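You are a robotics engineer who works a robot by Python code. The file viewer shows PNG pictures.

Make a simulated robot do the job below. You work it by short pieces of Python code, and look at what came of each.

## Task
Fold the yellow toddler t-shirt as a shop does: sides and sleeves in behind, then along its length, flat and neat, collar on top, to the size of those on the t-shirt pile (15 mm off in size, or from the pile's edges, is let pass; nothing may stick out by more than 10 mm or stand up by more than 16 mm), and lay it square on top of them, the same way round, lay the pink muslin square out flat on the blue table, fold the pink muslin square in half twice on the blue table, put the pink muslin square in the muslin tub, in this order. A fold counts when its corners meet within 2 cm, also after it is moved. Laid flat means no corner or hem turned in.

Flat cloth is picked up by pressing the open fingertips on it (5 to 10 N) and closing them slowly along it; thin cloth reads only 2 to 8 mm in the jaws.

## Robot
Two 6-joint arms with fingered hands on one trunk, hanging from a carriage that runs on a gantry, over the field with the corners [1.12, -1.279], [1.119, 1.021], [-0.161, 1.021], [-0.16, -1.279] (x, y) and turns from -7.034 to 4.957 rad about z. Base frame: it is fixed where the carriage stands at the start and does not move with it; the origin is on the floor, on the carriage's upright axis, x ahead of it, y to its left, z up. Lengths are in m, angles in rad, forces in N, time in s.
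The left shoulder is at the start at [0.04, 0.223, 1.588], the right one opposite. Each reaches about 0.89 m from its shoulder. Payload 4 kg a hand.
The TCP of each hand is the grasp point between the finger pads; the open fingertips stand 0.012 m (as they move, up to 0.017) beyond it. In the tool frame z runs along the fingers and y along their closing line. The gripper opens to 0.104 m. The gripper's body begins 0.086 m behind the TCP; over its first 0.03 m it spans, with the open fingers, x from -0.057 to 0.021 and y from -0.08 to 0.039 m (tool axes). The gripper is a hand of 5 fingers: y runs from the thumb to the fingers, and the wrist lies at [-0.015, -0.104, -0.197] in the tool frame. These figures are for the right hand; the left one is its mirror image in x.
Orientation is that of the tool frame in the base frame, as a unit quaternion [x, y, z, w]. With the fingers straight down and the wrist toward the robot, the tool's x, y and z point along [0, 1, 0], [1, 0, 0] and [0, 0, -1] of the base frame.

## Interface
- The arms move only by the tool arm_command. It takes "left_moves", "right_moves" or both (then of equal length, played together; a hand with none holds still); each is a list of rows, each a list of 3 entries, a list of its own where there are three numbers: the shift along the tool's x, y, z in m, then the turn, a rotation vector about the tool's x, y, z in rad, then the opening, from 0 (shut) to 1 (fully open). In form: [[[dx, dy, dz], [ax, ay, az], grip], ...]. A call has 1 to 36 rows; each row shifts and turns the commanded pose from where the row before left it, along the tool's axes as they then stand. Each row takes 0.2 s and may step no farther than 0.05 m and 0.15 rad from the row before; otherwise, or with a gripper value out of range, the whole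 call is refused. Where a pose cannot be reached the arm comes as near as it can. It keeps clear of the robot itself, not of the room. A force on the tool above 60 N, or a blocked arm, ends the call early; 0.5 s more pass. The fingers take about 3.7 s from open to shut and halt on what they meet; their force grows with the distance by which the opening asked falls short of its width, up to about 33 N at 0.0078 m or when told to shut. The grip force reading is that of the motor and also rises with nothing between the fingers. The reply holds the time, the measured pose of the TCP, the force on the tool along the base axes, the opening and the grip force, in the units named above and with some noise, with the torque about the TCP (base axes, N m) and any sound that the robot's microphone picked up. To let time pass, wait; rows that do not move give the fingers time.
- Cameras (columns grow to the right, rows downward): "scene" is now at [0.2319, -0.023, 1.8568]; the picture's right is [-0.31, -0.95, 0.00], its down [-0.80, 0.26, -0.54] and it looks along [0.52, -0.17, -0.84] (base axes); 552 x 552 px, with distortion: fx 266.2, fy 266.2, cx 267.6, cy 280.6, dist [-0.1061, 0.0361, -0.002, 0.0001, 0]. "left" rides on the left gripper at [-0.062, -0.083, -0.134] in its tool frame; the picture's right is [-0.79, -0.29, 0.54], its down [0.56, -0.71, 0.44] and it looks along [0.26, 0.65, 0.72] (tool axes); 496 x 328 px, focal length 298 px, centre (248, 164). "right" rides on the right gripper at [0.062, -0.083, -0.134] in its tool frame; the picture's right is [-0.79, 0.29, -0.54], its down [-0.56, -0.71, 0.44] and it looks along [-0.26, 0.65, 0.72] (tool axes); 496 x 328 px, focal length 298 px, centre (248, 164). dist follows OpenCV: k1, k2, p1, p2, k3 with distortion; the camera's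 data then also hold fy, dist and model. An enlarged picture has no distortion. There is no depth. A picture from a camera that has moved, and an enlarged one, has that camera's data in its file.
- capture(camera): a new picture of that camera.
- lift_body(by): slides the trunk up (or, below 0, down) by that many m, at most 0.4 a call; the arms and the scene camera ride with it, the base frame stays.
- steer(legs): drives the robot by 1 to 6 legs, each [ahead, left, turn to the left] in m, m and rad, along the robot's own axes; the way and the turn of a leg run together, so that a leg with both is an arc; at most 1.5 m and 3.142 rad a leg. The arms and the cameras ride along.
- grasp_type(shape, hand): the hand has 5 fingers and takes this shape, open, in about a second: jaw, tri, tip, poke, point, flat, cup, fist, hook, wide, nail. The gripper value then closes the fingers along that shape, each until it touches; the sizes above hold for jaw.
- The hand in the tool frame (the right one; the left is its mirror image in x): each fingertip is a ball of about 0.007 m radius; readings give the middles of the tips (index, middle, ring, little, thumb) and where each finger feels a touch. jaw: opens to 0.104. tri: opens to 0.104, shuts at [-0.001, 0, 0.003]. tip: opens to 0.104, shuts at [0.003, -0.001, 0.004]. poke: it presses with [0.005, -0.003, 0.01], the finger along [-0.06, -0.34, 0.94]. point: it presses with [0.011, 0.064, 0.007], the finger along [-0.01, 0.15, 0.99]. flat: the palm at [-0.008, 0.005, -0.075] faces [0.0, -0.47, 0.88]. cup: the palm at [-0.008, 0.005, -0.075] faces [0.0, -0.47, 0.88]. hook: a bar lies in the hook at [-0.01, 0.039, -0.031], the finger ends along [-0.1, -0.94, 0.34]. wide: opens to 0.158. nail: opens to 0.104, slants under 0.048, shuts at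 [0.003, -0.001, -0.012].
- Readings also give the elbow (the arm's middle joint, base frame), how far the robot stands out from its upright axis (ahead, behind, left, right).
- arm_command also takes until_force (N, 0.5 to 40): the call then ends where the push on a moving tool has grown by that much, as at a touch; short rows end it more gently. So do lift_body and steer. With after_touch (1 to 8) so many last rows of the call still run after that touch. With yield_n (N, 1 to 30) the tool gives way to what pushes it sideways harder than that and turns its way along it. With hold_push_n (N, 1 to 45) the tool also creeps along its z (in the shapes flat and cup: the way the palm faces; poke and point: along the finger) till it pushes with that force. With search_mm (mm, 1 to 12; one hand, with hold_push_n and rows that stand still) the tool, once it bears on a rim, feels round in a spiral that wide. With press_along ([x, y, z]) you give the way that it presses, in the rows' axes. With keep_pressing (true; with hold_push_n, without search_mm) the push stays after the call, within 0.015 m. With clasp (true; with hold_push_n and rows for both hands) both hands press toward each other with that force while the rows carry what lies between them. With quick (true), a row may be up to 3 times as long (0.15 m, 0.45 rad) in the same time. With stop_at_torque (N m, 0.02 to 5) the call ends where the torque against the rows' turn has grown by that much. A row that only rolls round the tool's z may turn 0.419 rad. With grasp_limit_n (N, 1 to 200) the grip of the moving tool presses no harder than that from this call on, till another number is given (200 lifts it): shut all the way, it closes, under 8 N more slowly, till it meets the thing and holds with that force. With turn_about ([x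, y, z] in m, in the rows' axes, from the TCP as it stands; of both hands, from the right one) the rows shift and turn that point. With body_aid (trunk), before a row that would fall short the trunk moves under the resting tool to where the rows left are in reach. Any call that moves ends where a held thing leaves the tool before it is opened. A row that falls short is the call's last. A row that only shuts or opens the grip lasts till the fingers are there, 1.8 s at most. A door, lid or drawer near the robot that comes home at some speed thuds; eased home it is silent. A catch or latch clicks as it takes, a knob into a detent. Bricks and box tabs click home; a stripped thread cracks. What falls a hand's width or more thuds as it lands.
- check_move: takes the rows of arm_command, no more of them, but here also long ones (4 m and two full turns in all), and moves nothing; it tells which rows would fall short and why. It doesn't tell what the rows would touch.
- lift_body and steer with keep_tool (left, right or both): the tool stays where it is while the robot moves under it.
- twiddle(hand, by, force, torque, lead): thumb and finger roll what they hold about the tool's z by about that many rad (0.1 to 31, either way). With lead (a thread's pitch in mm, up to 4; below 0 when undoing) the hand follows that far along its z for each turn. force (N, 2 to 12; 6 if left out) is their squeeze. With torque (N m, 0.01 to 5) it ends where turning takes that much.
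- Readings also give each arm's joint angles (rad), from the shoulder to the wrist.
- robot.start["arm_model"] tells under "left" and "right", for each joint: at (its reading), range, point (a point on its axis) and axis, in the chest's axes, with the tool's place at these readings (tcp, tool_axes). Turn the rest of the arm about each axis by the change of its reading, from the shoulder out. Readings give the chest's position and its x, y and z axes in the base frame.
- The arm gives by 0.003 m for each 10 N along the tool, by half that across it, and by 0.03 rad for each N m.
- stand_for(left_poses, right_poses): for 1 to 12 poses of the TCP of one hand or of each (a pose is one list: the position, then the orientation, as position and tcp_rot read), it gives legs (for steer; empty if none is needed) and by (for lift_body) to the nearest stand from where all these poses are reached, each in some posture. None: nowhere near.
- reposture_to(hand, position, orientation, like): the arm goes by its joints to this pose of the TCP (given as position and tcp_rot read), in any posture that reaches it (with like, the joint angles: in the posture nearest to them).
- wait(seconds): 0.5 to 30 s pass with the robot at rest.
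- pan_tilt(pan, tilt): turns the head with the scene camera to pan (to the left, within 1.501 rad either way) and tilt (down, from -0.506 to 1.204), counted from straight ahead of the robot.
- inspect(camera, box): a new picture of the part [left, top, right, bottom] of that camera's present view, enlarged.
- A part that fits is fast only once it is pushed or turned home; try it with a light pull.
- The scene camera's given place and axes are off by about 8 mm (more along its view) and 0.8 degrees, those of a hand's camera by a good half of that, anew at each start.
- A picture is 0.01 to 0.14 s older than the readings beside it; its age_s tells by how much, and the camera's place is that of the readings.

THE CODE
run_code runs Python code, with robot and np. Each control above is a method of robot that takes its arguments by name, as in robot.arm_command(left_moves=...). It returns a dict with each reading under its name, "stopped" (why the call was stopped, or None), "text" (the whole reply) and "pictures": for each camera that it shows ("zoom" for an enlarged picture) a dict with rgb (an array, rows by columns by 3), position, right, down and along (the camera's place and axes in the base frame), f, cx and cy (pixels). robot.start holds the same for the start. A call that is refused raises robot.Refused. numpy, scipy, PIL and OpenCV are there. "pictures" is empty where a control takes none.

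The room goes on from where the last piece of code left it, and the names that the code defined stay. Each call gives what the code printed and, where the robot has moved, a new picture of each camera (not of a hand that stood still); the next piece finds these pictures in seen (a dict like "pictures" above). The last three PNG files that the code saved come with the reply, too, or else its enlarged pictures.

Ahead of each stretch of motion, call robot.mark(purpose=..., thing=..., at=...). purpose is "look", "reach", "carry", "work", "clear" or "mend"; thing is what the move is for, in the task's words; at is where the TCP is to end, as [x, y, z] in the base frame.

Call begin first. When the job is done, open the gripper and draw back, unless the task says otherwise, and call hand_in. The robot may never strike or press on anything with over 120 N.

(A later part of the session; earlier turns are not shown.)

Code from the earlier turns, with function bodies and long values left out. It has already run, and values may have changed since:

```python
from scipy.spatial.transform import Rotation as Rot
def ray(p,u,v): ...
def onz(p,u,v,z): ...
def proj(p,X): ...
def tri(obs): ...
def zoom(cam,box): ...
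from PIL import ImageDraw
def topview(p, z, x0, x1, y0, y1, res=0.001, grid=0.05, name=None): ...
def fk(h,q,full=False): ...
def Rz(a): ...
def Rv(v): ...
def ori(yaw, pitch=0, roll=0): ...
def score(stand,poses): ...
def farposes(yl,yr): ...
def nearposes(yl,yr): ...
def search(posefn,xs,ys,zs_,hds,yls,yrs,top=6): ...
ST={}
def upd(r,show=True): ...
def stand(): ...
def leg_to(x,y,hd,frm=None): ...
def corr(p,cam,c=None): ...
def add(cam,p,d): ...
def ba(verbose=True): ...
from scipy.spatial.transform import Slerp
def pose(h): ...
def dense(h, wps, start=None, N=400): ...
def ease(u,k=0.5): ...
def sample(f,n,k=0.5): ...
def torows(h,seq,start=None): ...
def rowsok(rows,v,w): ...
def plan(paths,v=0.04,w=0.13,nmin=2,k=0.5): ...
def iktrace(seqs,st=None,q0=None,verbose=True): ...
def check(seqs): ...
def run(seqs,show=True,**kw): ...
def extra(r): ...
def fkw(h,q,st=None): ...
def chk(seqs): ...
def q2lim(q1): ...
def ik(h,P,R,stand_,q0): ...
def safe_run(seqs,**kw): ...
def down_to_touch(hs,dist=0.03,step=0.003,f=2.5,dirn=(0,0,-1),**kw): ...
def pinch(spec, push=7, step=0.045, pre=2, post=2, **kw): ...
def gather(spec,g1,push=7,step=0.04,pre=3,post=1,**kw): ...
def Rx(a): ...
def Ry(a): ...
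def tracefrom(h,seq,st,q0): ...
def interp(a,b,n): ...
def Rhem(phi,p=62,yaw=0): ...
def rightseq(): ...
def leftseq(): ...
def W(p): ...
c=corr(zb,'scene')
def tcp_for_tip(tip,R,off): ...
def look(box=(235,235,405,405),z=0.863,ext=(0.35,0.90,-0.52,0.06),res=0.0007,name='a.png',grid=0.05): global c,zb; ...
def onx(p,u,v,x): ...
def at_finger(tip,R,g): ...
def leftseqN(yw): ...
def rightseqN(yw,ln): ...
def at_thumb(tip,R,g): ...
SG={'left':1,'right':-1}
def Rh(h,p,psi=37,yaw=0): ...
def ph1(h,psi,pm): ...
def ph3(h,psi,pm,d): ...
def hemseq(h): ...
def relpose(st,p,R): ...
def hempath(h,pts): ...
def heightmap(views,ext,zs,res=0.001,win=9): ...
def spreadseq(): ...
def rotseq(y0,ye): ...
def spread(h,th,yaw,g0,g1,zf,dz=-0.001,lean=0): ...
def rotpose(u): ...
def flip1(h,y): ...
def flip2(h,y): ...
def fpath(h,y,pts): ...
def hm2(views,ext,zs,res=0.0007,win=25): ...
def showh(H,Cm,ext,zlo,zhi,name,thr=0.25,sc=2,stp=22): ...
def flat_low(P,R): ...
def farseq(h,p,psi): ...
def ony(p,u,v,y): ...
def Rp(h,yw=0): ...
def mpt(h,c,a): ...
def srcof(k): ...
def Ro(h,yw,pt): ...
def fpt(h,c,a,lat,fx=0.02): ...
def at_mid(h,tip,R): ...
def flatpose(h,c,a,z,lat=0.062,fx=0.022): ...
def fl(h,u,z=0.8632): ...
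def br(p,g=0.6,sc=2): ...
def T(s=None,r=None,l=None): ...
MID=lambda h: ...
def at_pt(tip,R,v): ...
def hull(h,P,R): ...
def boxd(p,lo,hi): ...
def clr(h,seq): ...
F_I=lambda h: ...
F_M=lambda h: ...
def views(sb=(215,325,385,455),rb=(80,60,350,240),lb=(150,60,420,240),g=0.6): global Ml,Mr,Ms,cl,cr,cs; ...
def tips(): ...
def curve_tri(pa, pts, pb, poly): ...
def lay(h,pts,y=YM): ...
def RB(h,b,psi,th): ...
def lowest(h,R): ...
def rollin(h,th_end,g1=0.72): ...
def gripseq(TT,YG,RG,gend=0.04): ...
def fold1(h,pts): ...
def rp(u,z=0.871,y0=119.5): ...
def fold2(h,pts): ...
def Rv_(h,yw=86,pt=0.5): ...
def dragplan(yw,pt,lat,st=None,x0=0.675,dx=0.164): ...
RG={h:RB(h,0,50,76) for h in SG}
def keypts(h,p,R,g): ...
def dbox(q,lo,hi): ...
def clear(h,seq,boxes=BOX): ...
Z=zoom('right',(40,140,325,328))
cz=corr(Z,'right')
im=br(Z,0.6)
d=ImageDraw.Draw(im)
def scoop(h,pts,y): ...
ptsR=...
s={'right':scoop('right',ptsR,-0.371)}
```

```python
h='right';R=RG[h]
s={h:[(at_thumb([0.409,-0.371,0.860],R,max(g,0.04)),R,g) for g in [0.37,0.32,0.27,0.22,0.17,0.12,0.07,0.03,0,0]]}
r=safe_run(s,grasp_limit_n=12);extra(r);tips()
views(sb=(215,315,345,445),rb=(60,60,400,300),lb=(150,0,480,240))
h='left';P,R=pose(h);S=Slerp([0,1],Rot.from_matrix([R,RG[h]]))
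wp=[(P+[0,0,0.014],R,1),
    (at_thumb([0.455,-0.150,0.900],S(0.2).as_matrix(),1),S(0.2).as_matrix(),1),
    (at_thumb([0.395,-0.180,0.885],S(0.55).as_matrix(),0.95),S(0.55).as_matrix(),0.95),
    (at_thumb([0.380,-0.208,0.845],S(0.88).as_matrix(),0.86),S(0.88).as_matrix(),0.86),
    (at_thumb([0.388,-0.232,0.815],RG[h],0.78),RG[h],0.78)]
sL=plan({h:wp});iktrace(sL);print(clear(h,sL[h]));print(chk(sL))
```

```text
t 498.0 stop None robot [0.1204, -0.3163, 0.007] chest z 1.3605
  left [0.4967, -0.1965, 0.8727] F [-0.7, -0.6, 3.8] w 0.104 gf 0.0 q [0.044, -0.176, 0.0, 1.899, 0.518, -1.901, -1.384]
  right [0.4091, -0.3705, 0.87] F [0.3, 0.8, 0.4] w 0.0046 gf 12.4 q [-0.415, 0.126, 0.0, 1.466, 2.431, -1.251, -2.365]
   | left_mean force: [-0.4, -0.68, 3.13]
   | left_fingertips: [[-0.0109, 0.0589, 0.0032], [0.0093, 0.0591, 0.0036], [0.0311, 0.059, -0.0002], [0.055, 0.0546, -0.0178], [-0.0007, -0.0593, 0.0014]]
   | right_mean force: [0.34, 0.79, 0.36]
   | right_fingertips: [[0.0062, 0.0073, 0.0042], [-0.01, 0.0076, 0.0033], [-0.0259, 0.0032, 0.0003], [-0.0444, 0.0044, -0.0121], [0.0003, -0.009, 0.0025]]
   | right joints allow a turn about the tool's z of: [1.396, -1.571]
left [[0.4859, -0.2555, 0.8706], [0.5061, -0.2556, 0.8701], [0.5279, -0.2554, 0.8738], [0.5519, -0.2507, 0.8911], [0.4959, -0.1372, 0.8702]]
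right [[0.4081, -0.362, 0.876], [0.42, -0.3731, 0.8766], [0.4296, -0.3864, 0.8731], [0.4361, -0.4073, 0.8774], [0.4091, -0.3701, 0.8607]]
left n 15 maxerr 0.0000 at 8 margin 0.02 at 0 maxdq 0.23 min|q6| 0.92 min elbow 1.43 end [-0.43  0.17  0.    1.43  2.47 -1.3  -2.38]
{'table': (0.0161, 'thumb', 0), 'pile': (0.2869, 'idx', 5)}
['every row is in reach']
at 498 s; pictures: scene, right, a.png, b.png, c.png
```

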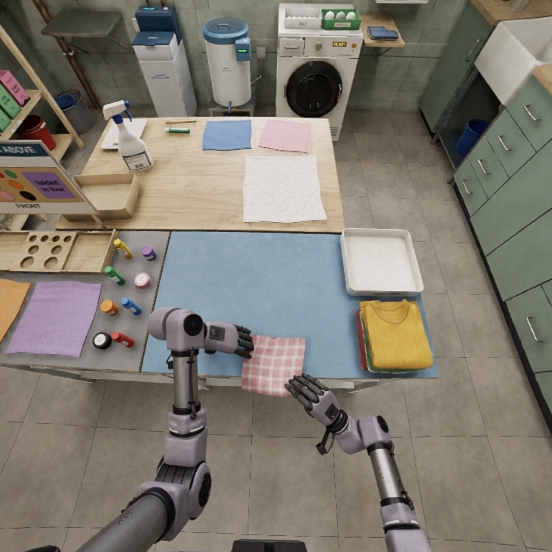

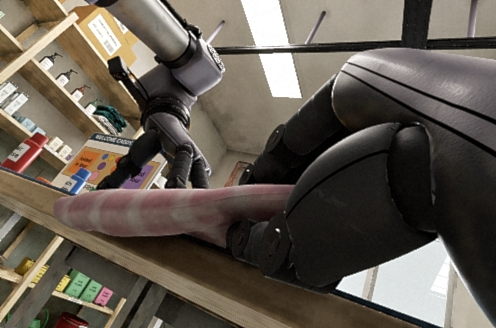

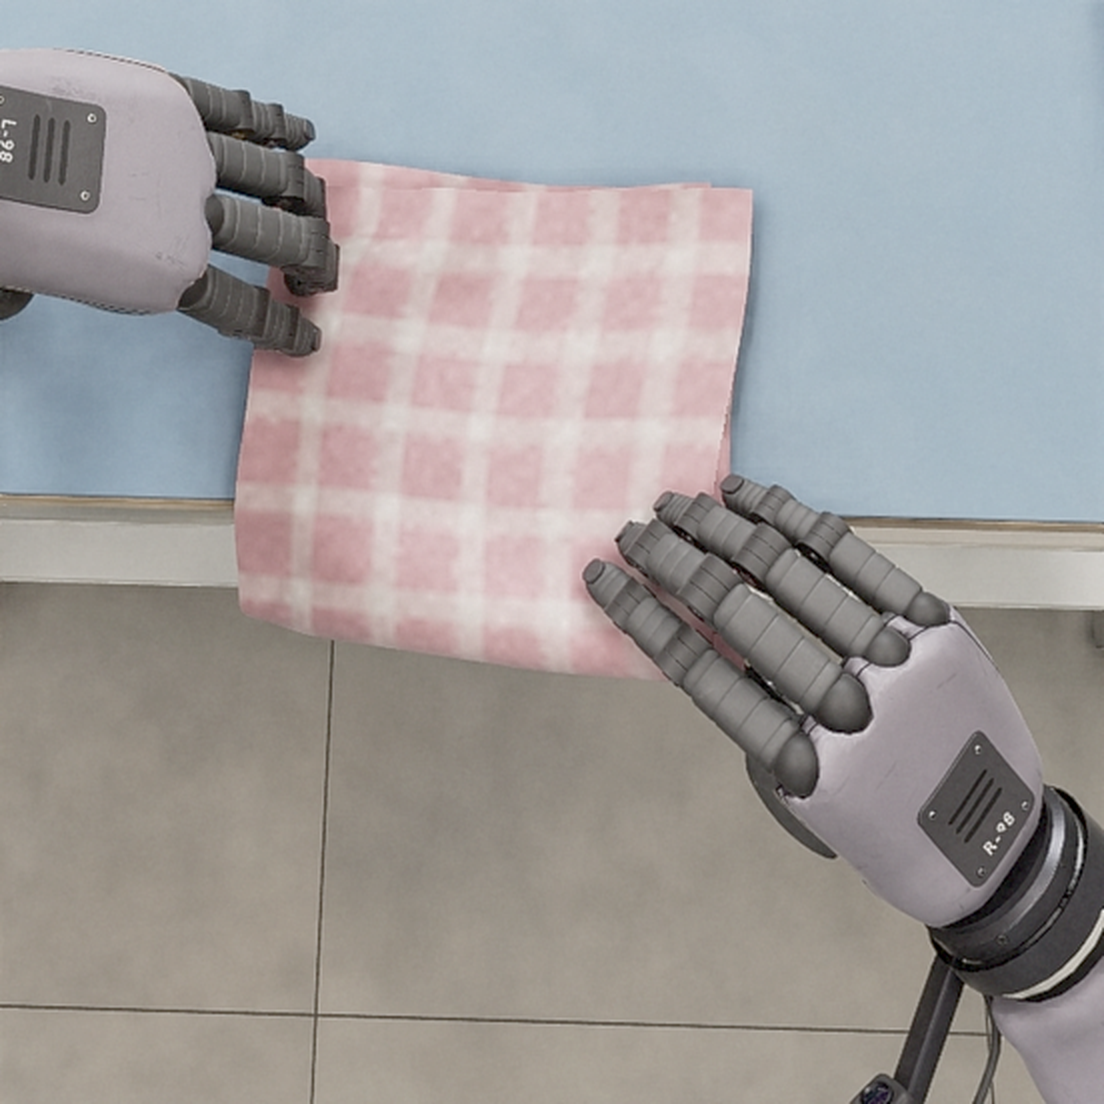

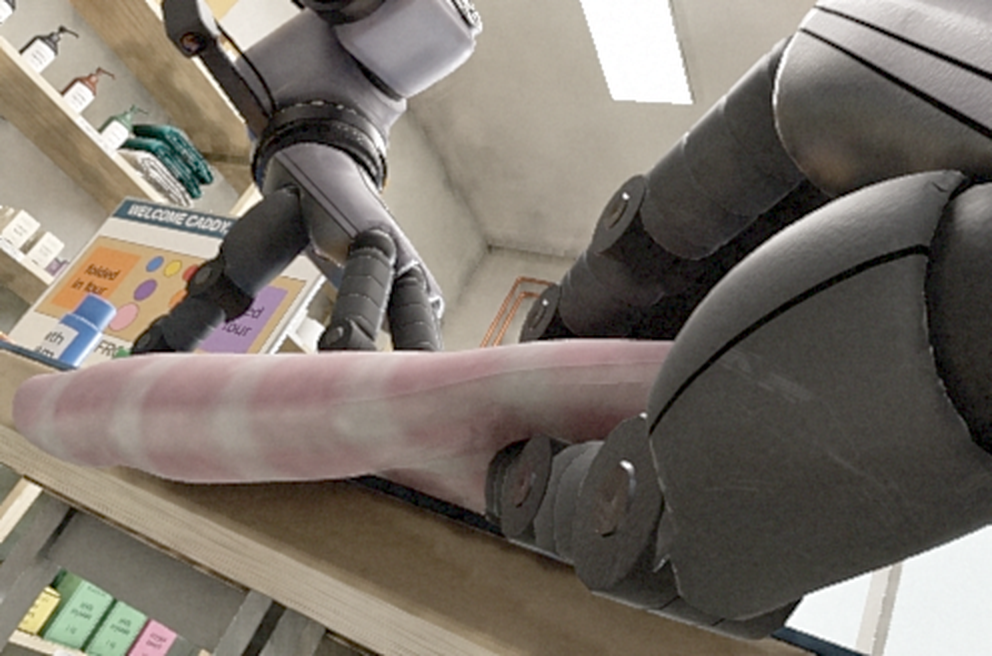

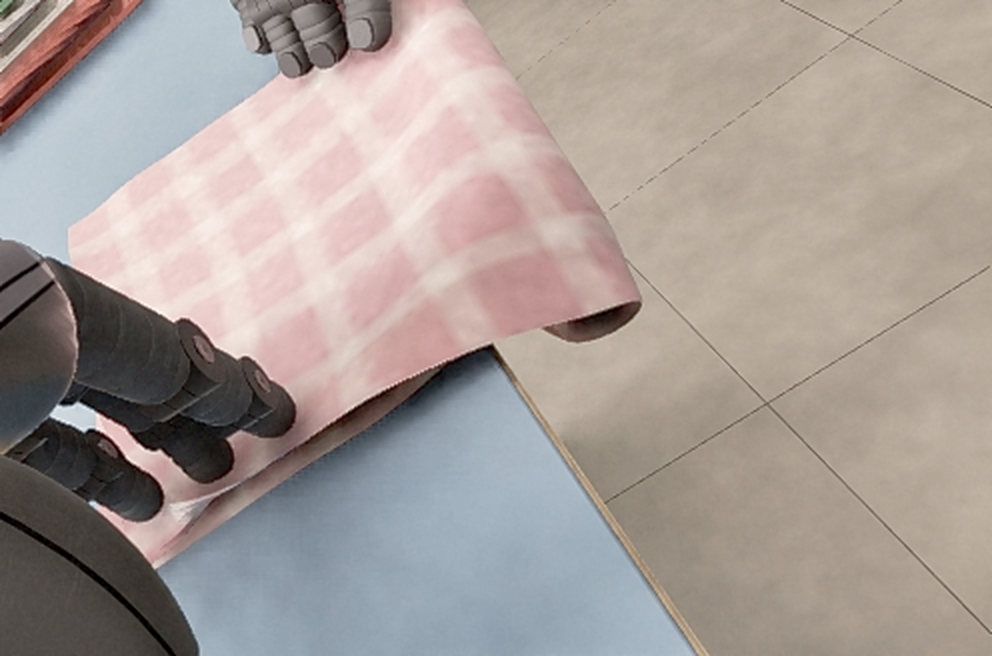

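```python
robot.mark(purpose='reach',thing='pink muslin square',at=[0.417,-0.268,0.870])
r=safe_run(sL);tips()
views(sb=(215,315,345,445),rb=(20,120,300,300),lb=(150,110,496,328))
```

```text
t 501.5 stop None robot [0.1204, -0.3164, 0.007] chest z 1.3605
  left [0.3935, -0.2386, 0.8609] F [-0.1, -1.5, 0.2] w 0.0842 gf 6.4 q [-0.421, 0.166, 0.0, 1.421, 2.47, -1.302, -2.381]
  right [0.4087, -0.3708, 0.8699] F [0.3, 0.7, 0.2] w 0.0044 gf 12.2 q [-0.417, 0.126, 0.0, 1.466, 2.431, -1.251, -2.365]
left [[0.3957, -0.2571, 0.9042], [0.4113, -0.2429, 0.9063], [0.4245, -0.2284, 0.9081], [0.4329, -0.2031, 0.909], [0.3892, -0.2328, 0.8136]]
right [[0.4077, -0.3623, 0.8759], [0.4196, -0.3734, 0.8765], [0.4292, -0.3866, 0.8731], [0.4358, -0.4075, 0.8773], [0.4087, -0.3704, 0.8606]]
at 501 s; pictures: scene, left, a.png, b.png, c.png
```

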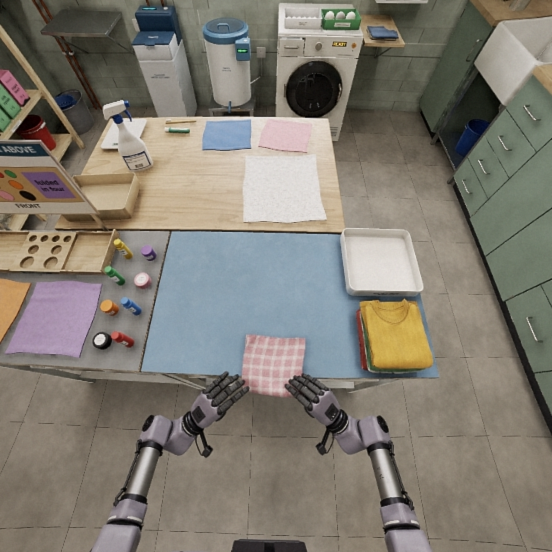

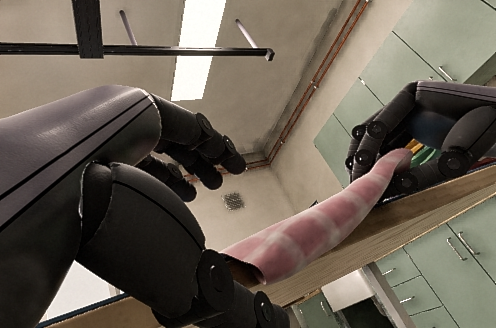

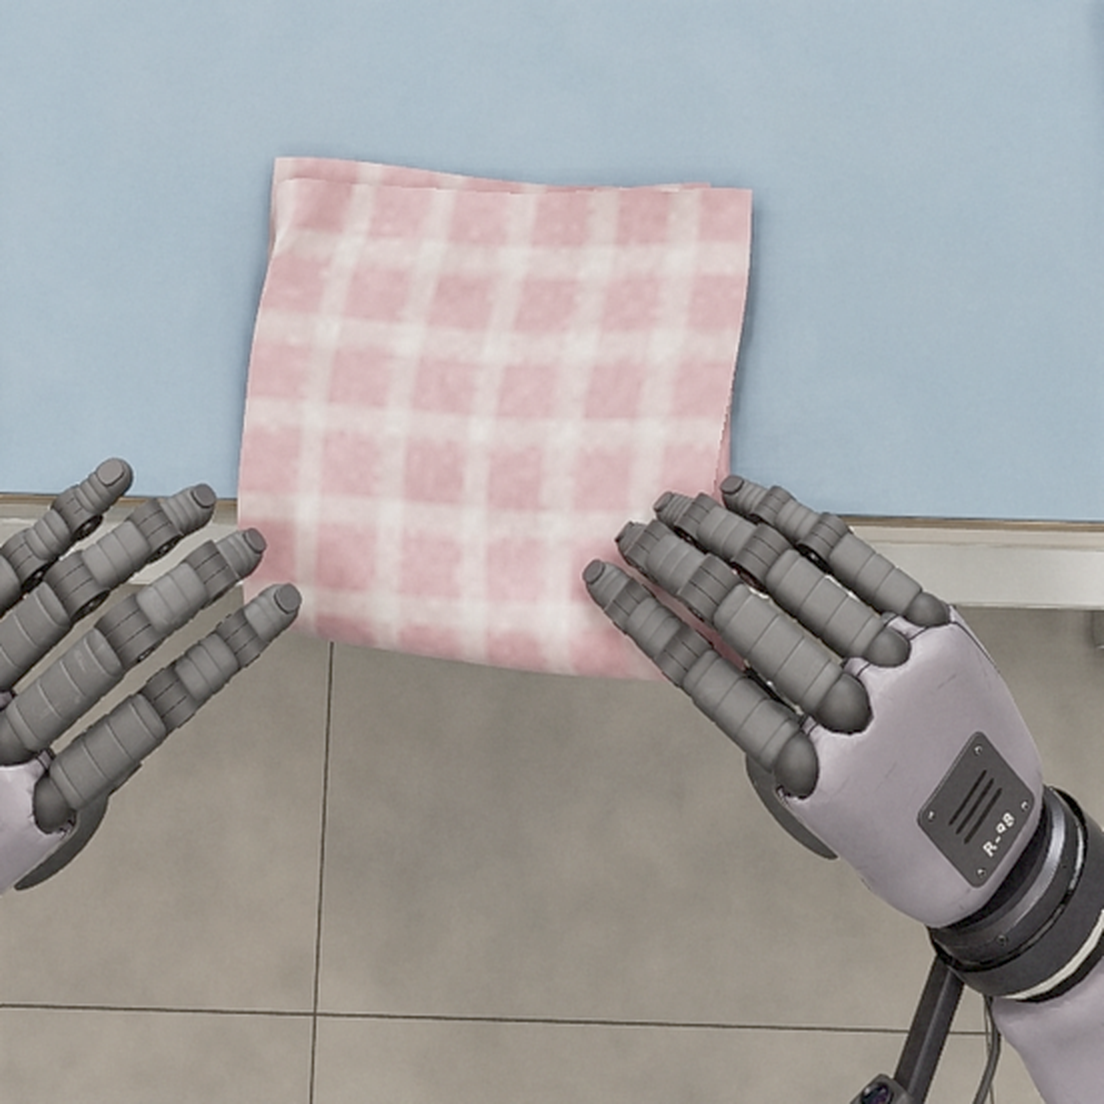

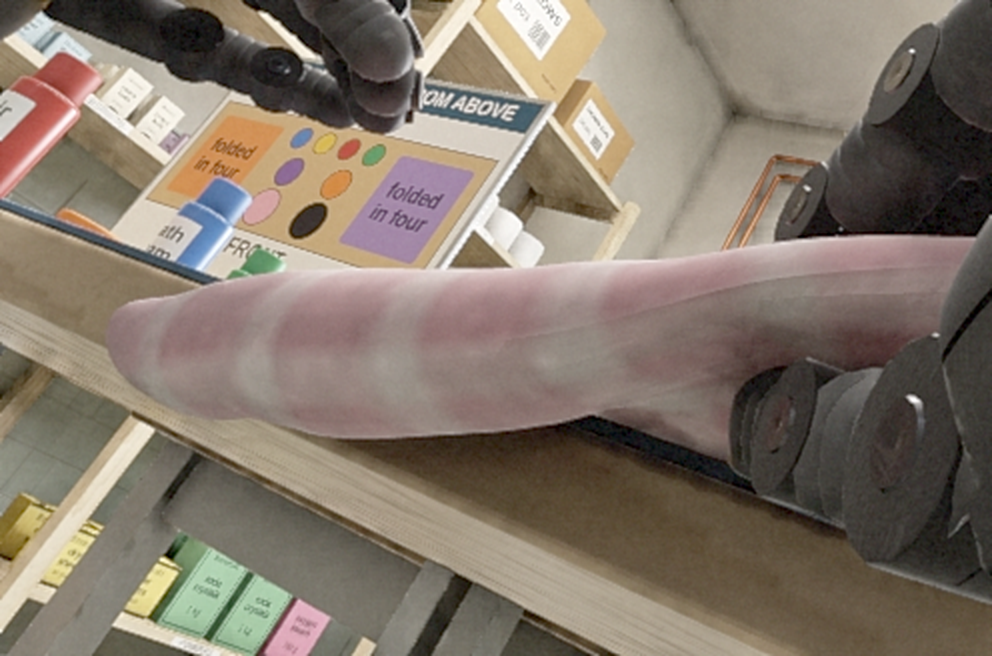

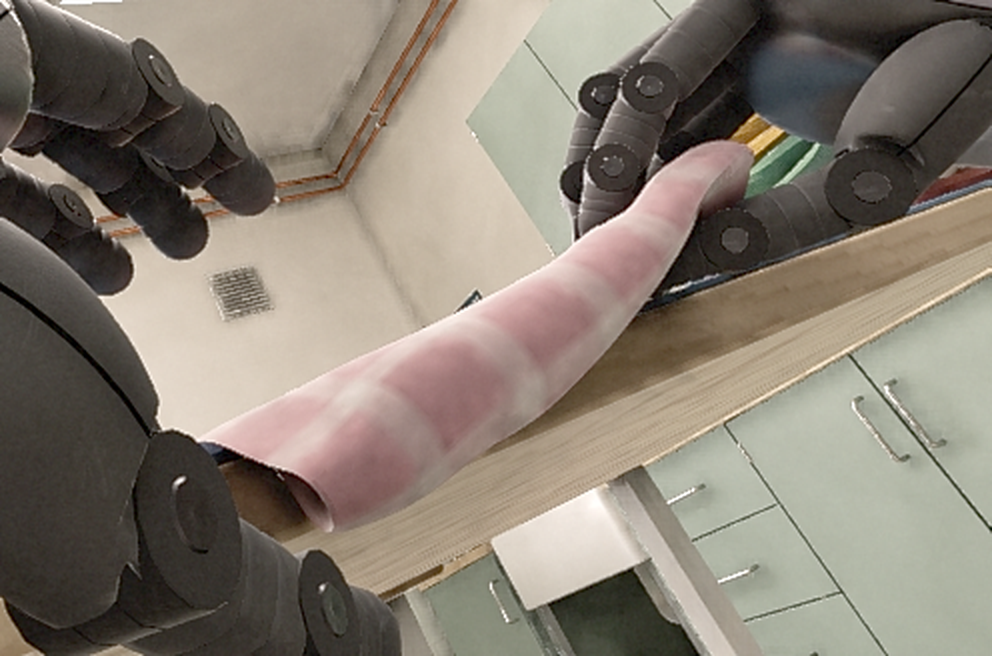

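```python
ptsL=[(0.401,0.814,0.78),(0.415,0.815,0.76),(0.424,0.818,0.73),(0.424,0.824,0.69),(0.420,0.831,0.64),(0.417,0.839,0.59),(0.414,0.848,0.54),(0.413,0.855,0.49),(0.414,0.860,0.44)]
s={'left':scoop('left',ptsL,-0.270)};iktrace(s);print(clear('left',s['left']))
r=safe_run(s);tips()
views(sb=(215,315,345,445),rb=(20,120,300,300),lb=(150,110,496,328))
```

```text
left n 9 maxerr 0.0000 at 1 margin 0.27 at 2 maxdq 0.04 min|q6| 1.20 min elbow 1.41 end [-0.44  0.09  0.    1.57  2.37 -1.2  -2.29]
{'table': (0.0042, 'thumb', 4), 'pile': (0.2597, 'idx', 2)}
t 503.8 stop None robot [0.1204, -0.3163, 0.007] chest z 1.3605
  left [0.4158, -0.2729, 0.8892] F [-0.3, -1.6, 0.3] w 0.0458 gf 0.1 q [-0.435, 0.091, 0.0, 1.573, 2.361, -1.192, -2.288]
  right [0.4088, -0.3708, 0.8698] F [0.2, 0.8, 0.4] w 0.0041 gf 12.1 q [-0.415, 0.127, 0.0, 1.466, 2.431, -1.251, -2.365]
left [[0.4169, -0.2866, 0.9181], [0.4306, -0.2751, 0.9169], [0.4418, -0.2608, 0.9175], [0.4502, -0.238, 0.9202], [0.4131, -0.2708, 0.8591]]
right [[0.4078, -0.3623, 0.8758], [0.4197, -0.3734, 0.8764], [0.4293, -0.3867, 0.8729], [0.4358, -0.4076, 0.8772], [0.4085, -0.3706, 0.8624]]
at 504 s; pictures: scene, left, a.png, b.png, c.png
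```

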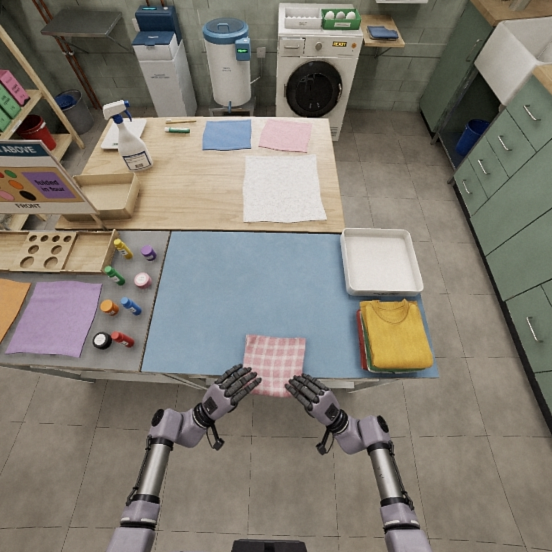

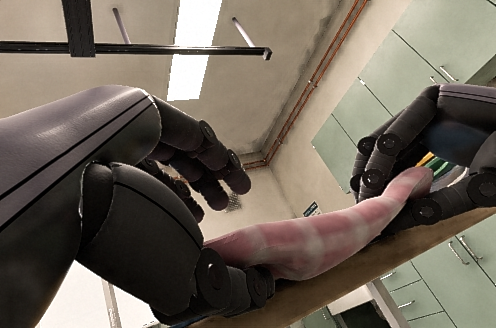

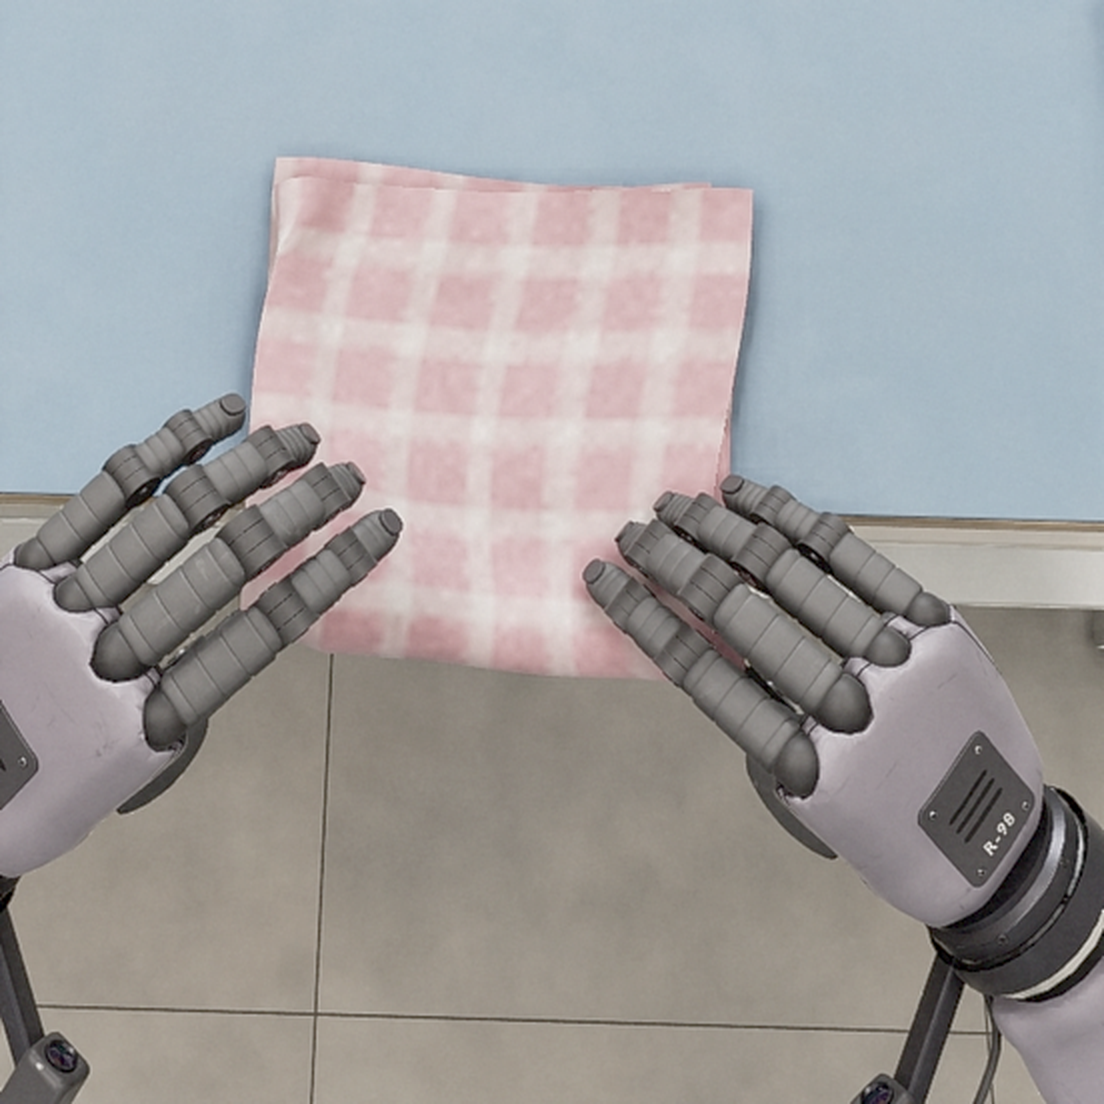

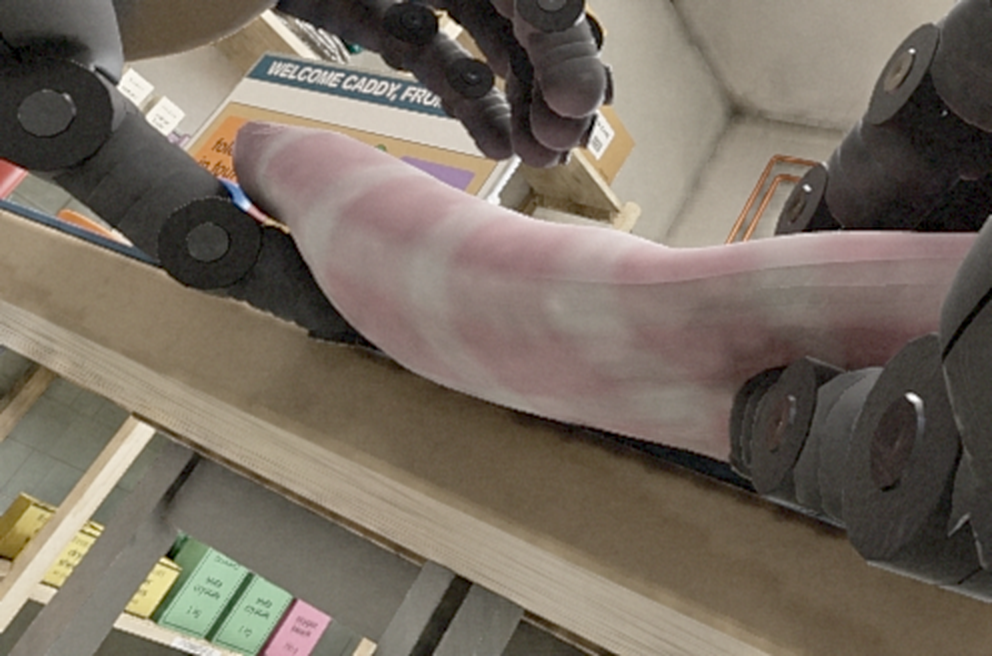

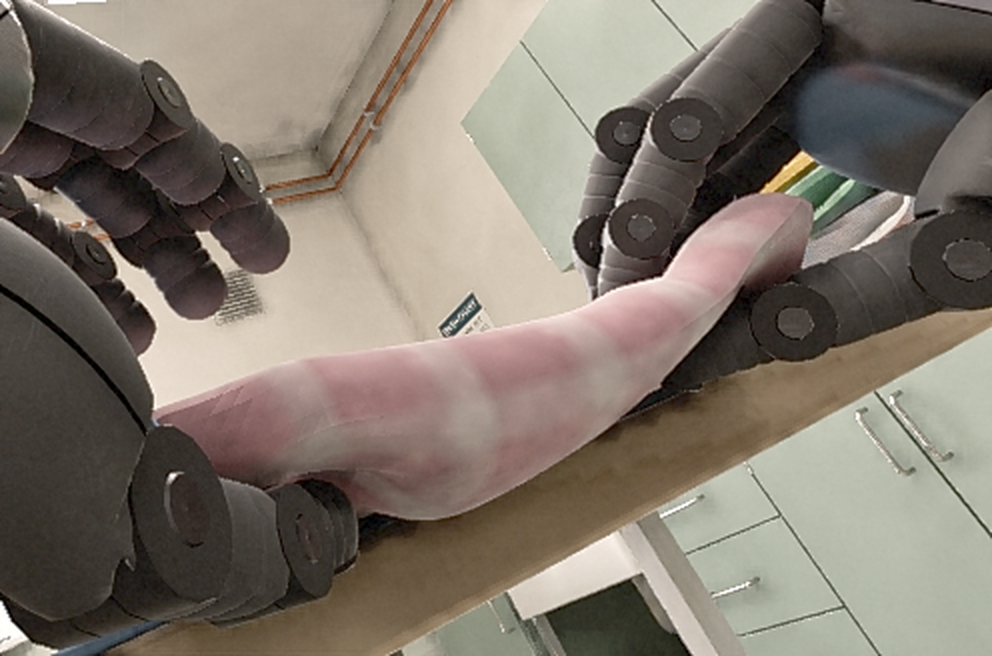

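```python
h='left';R=RG[h]
s={h:[(at_thumb([0.414,-0.269,0.861],R,max(g,0.04)),R,g) for g in [0.39,0.34,0.29,0.24,0.19,0.14,0.09,0.04,0,0]]}
r=safe_run(s,grasp_limit_n=12);extra(r);tips()
views(sb=(215,315,345,445),rb=(20,120,300,300),lb=(150,110,496,328))
look(box=(320,205,450,335),z=0.907,ext=(0.60,0.96,-0.84,-0.49),res=0.0004,name='b.png')
topview(c,0.863,0.60,0.96,-0.84,-0.49,res=0.0004,name='c.png');
```

```text
t 506.5 stop None robot [0.1204, -0.3163, 0.007] chest z 1.3605
  left [0.414, -0.269, 0.8704] F [-0.7, -1.6, 0.1] w 0.0062 gf 11.9 q [-0.396, 0.096, 0.0, 1.466, 2.382, -1.25, -2.337]
  right [0.4088, -0.3707, 0.8698] F [0.1, 0.8, 0.4] w 0.0041 gf 12.1 q [-0.415, 0.126, 0.0, 1.466, 2.431, -1.251, -2.365]
   | left_mean force: [-0.54, -1.52, 0.3]
   | left_fingertips: [[-0.0054, 0.0073, 0.0041], [0.0105, 0.0101, 0.0031], [0.0267, 0.0052, 0.0016], [0.0436, 0.0057, -0.0127], [-0.0001, -0.0069, 0.0013]]
   | right_mean force: [0.17, 0.87, 0.38]
   | right_fingertips: [[0.0062, 0.0073, 0.0042], [-0.01, 0.0076, 0.0033], [-0.0259, 0.0032, 0.0003], [-0.0444, 0.0044, -0.0121], [0.0004, -0.0072, 0.0017]]
   | left joints allow a turn about the tool's z of: [1.571, -1.396]
left [[0.4135, -0.2769, 0.8765], [0.4255, -0.2665, 0.8795], [0.4363, -0.2542, 0.8752], [0.4406, -0.2328, 0.8792], [0.4137, -0.2687, 0.8634]]
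right [[0.4078, -0.3622, 0.8758], [0.4197, -0.3733, 0.8764], [0.4293, -0.3865, 0.873], [0.4359, -0.4074, 0.8772], [0.4085, -0.3705, 0.8624]]
at 506 s; pictures: scene, left, a.png, b.png, c.png
```

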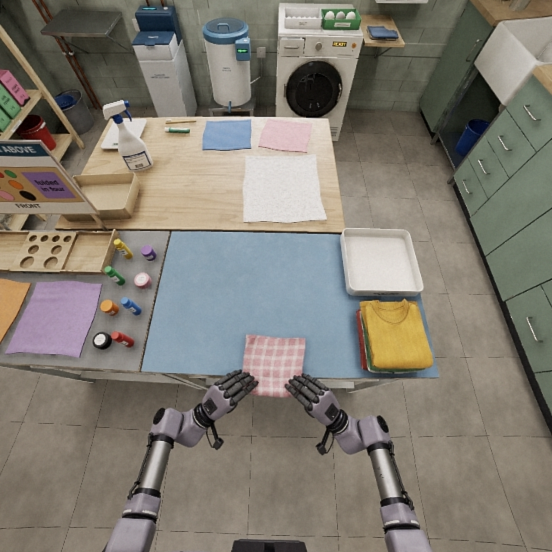

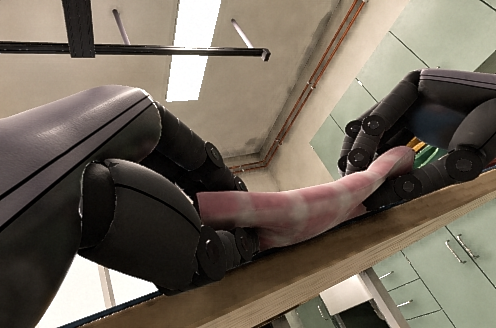

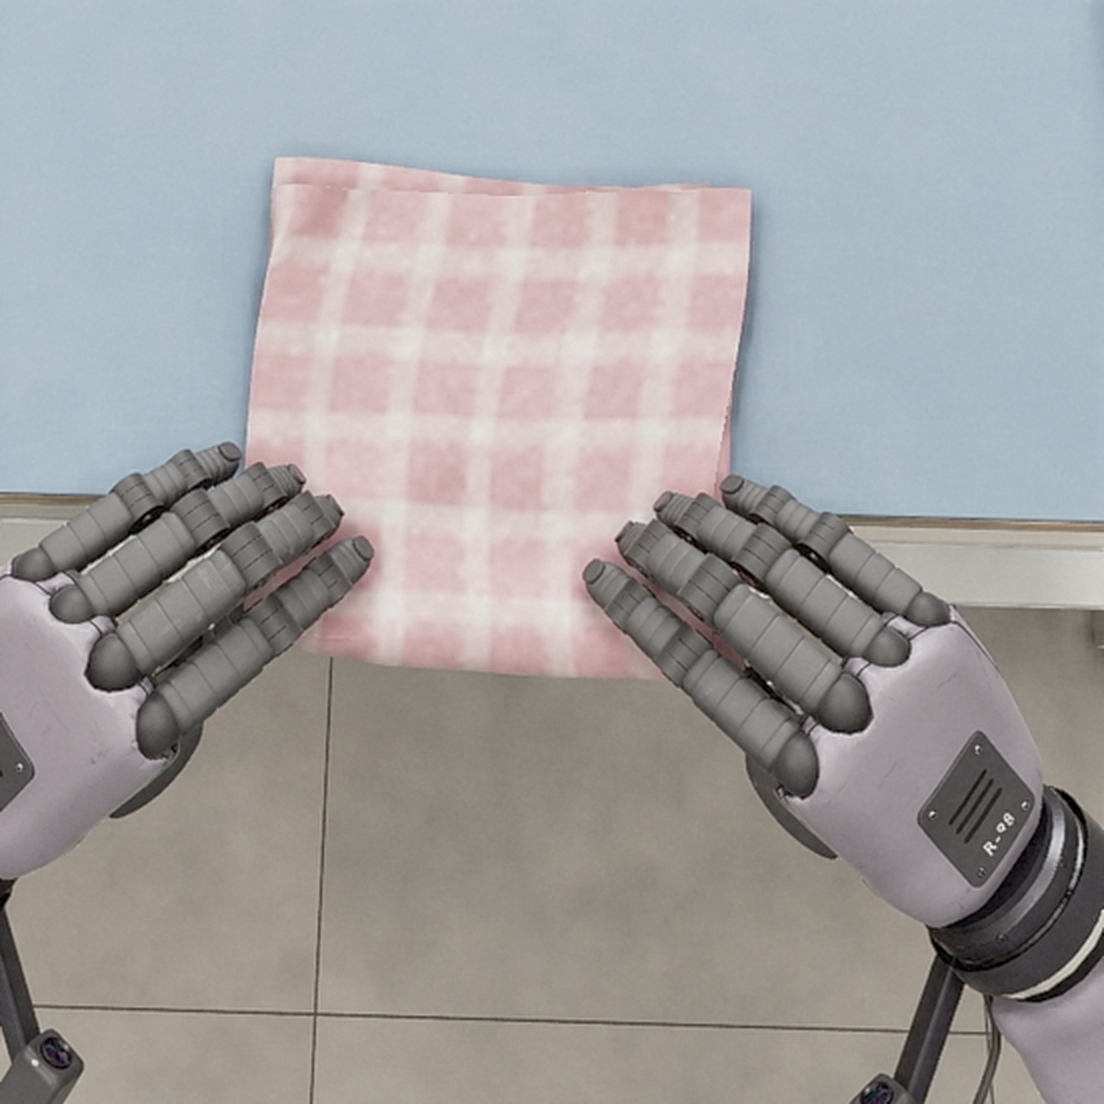

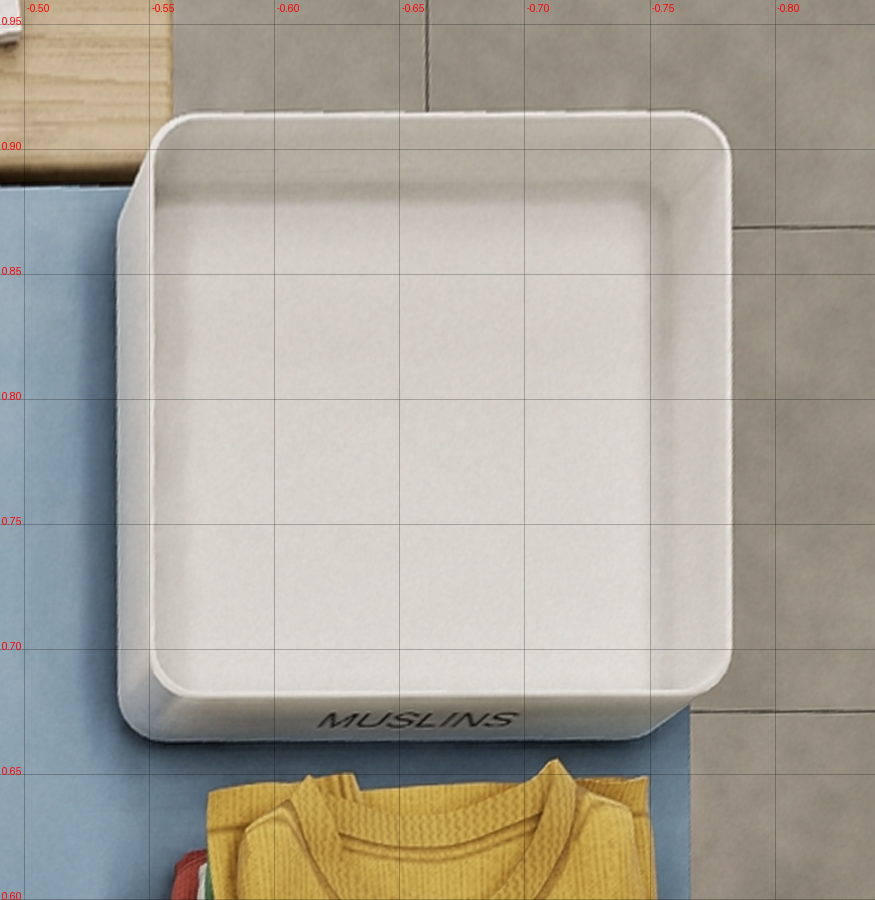

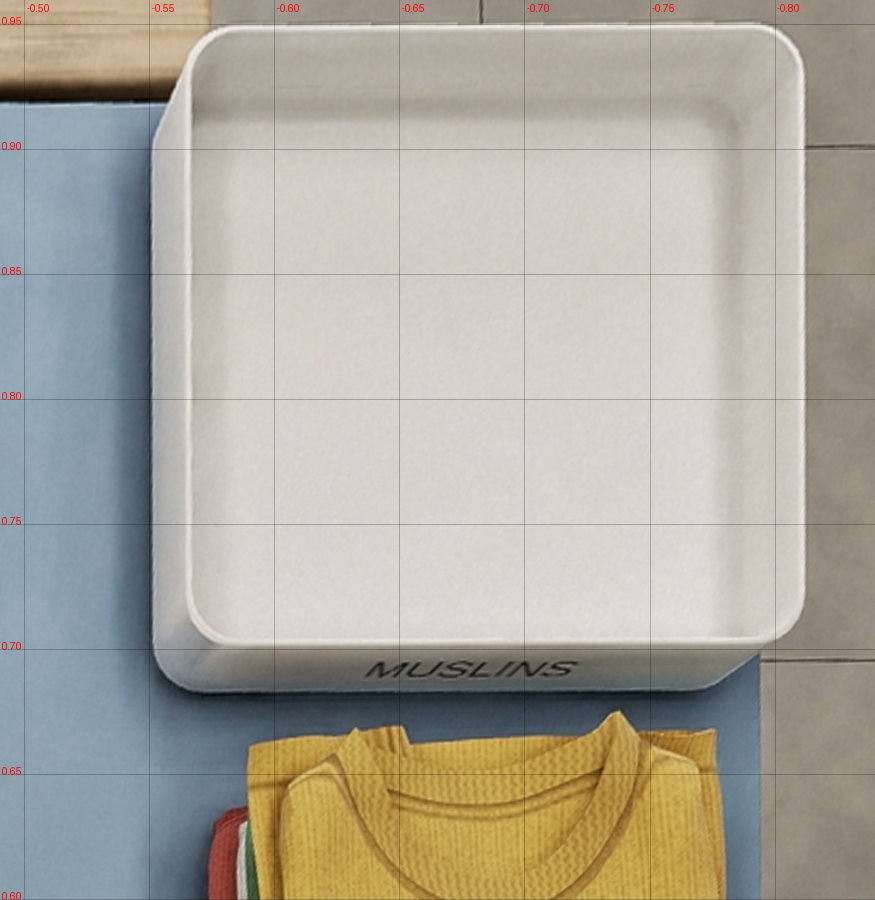

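```python
G0={h:pose(h) for h in SG}
M0=(G0['left'][0]+G0['right'][0])/2
OFF={h:G0[h][0]-M0 for h in SG};print(M0,OFF)
TUB={'near':([0.681,-0.783,0.86],[0.685,-0.551,0.908]),'lw':([0.681,-0.554,0.86],[0.915,-0.550,0.908]),'rw':([0.681,-0.784,0.86],[0.915,-0.780,0.908]),'floor':([0.68,-0.78,0.85],[0.915,-0.55,0.864]),'pile':([0.440,-0.745,0.86],[0.652,-0.56,0.956])}
def hp(h,m,b,g=0,psi=50): return (np.array(m,float)+OFF[h],RB(h,b,psi,76),g)
for b in (30,45,60,75):
    for x,z in [(0.752,0.905),(0.752,0.895),(0.745,0.89)]:
        print(b,x,z)
        for h in SG: print('   ',h,clear(h,[hp(h,[x,-0.6635,z],b)],TUB))
for b in (45,60):
    print(b,{k:v[0].round(3).tolist() for k,v in keypts('right',*hp('right',[0.752,-0.6635,0.9],b)).items()})
```

```text
[ 0.4114 -0.3198  0.8701] {'left': array([0.0026, 0.0508, 0.0003]), 'right': array([-0.0026, -0.0509, -0.0003])}
30 0.752 0.905
    left {'near': (-0.01, 'th3', 0), 'lw': (-0.014, 'th3', 0), 'rw': (0.1522, 'idx', 0), 'floor': (0.0274, 'thumb', 0), 'pile': (0.0005, 'cam', 0)}
    right {'near': (-0.0142, 'th3', 0), 'lw': (0.1452, 'idx', 0), 'rw': (-0.0121, 'th3', 0), 'floor': (0.0268, 'thumb', 0), 'pile': (0.0225, 'cam', 0)}
30 0.752 0.895
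    left {'near': (-0.011, 'th3', 0), 'lw': (-0.0198, 'th3', 0), 'rw': (0.1522, 'idx', 0), 'floor': (0.0174, 'thumb', 0), 'pile': (0.0005, 'cam', 0)}
    right {'near': (-0.0162, 'th3', 0), 'lw': (0.1452, 'idx', 0), 'rw': (-0.0132, 'th3', 0), 'floor': (0.0168, 'thumb', 0), 'pile': (0.0225, 'cam', 0)}
30 0.745 0.89
    left {'near': (-0.018, 'th3', 0), 'lw': (-0.0198, 'th3', 0), 'rw': (0.1522, 'idx', 0), 'floor': (0.0124, 'thumb', 0), 'pile': (0.0005, 'cam', 0)}
    right {'near': (-0.0168, 'th3', 0), 'lw': (0.1452, 'idx', 0), 'rw': (-0.0131, 'th3', 0), 'floor': (0.0118, 'thumb', 0), 'pile': (0.0225, 'cam', 0)}
45 0.752 0.905
    left {'near': (0.0047, 'th3', 0), 'lw': (0.002, 'th3', 0), 'rw': (0.1522, 'idx', 0), 'floor': (0.0225, 'lit', 0), 'pile': (0.0062, 'cam', 0)}
    right {'near': (0.0022, 'th3', 0), 'lw': (0.1452, 'idx', 0), 'rw': (0.002, 'th3', 0), 'floor': (0.0219, 'lit', 0), 'pile': (0.0254, 'cam', 0)}
45 0.752 0.895
    left {'near': (-0.0033, 'th3', 0), 'lw': (-0.008, 'th3', 0), 'rw': (0.1522, 'idx', 0), 'floor': (0.0125, 'lit', 0), 'pile': (0.0016, 'cam', 0)}
    right {'near': (-0.0071, 'th3', 0), 'lw': (0.1452, 'idx', 0), 'rw': (-0.0075, 'th3', 0), 'floor': (0.0119, 'lit', 0), 'pile': (0.0229, 'cam', 0)}
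45 0.745 0.89
    left {'near': (-0.0117, 'th3', 0), 'lw': (-0.013, 'th3', 0), 'rw': (0.1522, 'idx', 0), 'floor': (0.0075, 'lit', 0), 'pile': (0.0006, 'cam', 0)}
    right {'near': (-0.0136, 'th3', 0), 'lw': (0.1452, 'idx', 0), 'rw': (-0.0115, 'th3', 0), 'floor': (0.0069, 'lit', 0), 'pile': (0.0225, 'cam', 0)}
60 0.752 0.905
    left {'near': (0.0212, 'th3', 0), 'lw': (-0.0022, 'litk', 0), 'rw': (0.1522, 'idx', 0), 'floor': (0.0155, 'lit', 0), 'pile': (0.0328, 'cam', 0)}
    right {'near': (0.0184, 'th3', 0), 'lw': (0.1452, 'idx', 0), 'rw': (-0.0027, 'litk', 0), 'floor': (0.0149, 'lit', 0), 'pile': (0.0375, 'th3', 0)}
60 0.752 0.895
    left {'near': (0.0128, 'th3', 0), 'lw': (-0.0089, 'litk', 0), 'rw': (0.1522, 'idx', 0), 'floor': (0.0055, 'lit', 0), 'pile': (0.0238, 'cam', 0)}
    right {'near': (0.0094, 'th3', 0), 'lw': (0.1452, 'idx', 0), 'rw': (-0.0081, 'litk', 0), 'floor': (0.0049, 'lit', 0), 'pile': (0.0374, 'cam', 0)}
60 0.745 0.89
    left {'near': (0.0047, 'th3', 0), 'lw': (-0.0089, 'litk', 0), 'rw': (0.1522, 'idx', 0), 'floor': (0.0005, 'lit', 0), 'pile': (0.0195, 'cam', 0)}
    right {'near': (0.0019, 'th3', 0), 'lw': (0.1452, 'idx', 0), 'rw': (-0.0081, 'litk', 0), 'floor': (-0.0001, 'lit', 0), 'pile': (0.0317, 'th3', 0)}
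75 0.752 0.905
    left {'near': (0.0372, 'th3', 0), 'lw': (-0.0089, 'litk', 0), 'rw': (0.1522, 'idx', 0), 'floor': (0.0099, 'lit', 0), 'pile': (0.0456, 'th3', 0)}
    right {'near': (0.034, 'th3', 0), 'lw': (0.1452, 'idx', 0), 'rw': (-0.0081, 'litk', 0), 'floor': (0.0093, 'lit', 0), 'pile': (0.0473, 'th3', 0)}
75 0.752 0.895
    left {'near': (0.0291, 'th3', 0), 'lw': (-0.0089, 'litk', 0), 'rw': (0.1522, 'idx', 0), 'floor': (-0.0001, 'lit', 0), 'pile': (0.0456, 'th3', 0)}
    right {'near': (0.0255, 'th3', 0), 'lw': (0.1452, 'idx', 0), 'rw': (-0.0081, 'litk', 0), 'floor': (-0.0007, 'lit', 0), 'pile': (0.0473, 'th3', 0)}
75 0.745 0.89
    left {'near': (0.0209, 'th3', 0), 'lw': (-0.0089, 'litk', 0), 'rw': (0.1522, 'idx', 0), 'floor': (-0.0051, 'lit', 0), 'pile': (0.0386, 'th3', 0)}
    right {'near': (0.0175, 'th3', 0), 'lw': (0.1452, 'idx', 0), 'rw': (-0.0081, 'litk', 0), 'floor': (-0.0057, 'lit', 0), 'pile': (0.0411, 'th3', 0)}
45 {'thumb': [0.745, -0.713, 0.894], 'th2': [0.725, -0.74, 0.907], 'th3': [0.691, -0.775, 0.922], 'wrist': [0.622, -0.89, 0.952], 'palm': [0.683, -0.83, 0.942], 'cam': [0.614, -0.789, 0.967], 'idx': [0.753, -0.706, 0.905], 'mid': [0.761, -0.717, 0.896], 'ring': [0.77, -0.73, 0.89], 'lit': [0.778, -0.751, 0.888], 'litk': [0.787, -0.778, 0.921], 'litb': [0.769, -0.806, 0.936]}
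60 {'thumb': [0.743, -0.713, 0.895], 'th2': [0.728, -0.74, 0.913], 'th3': [0.698, -0.775, 0.937], 'wrist': [0.64, -0.89, 0.984], 'palm': [0.696, -0.83, 0.958], 'cam': [0.636, -0.789, 1.0], 'idx': [0.754, -0.706, 0.903], 'mid': [0.76, -0.717, 0.893], 'ring': [0.767, -0.73, 0.885], 'lit': [0.774, -0.751, 0.881], 'litk': [0.791, -0.778, 0.91], 'litb': [0.778, -0.806, 0.93]}
at 506 s; pictures: none, as the robot has not moved
```

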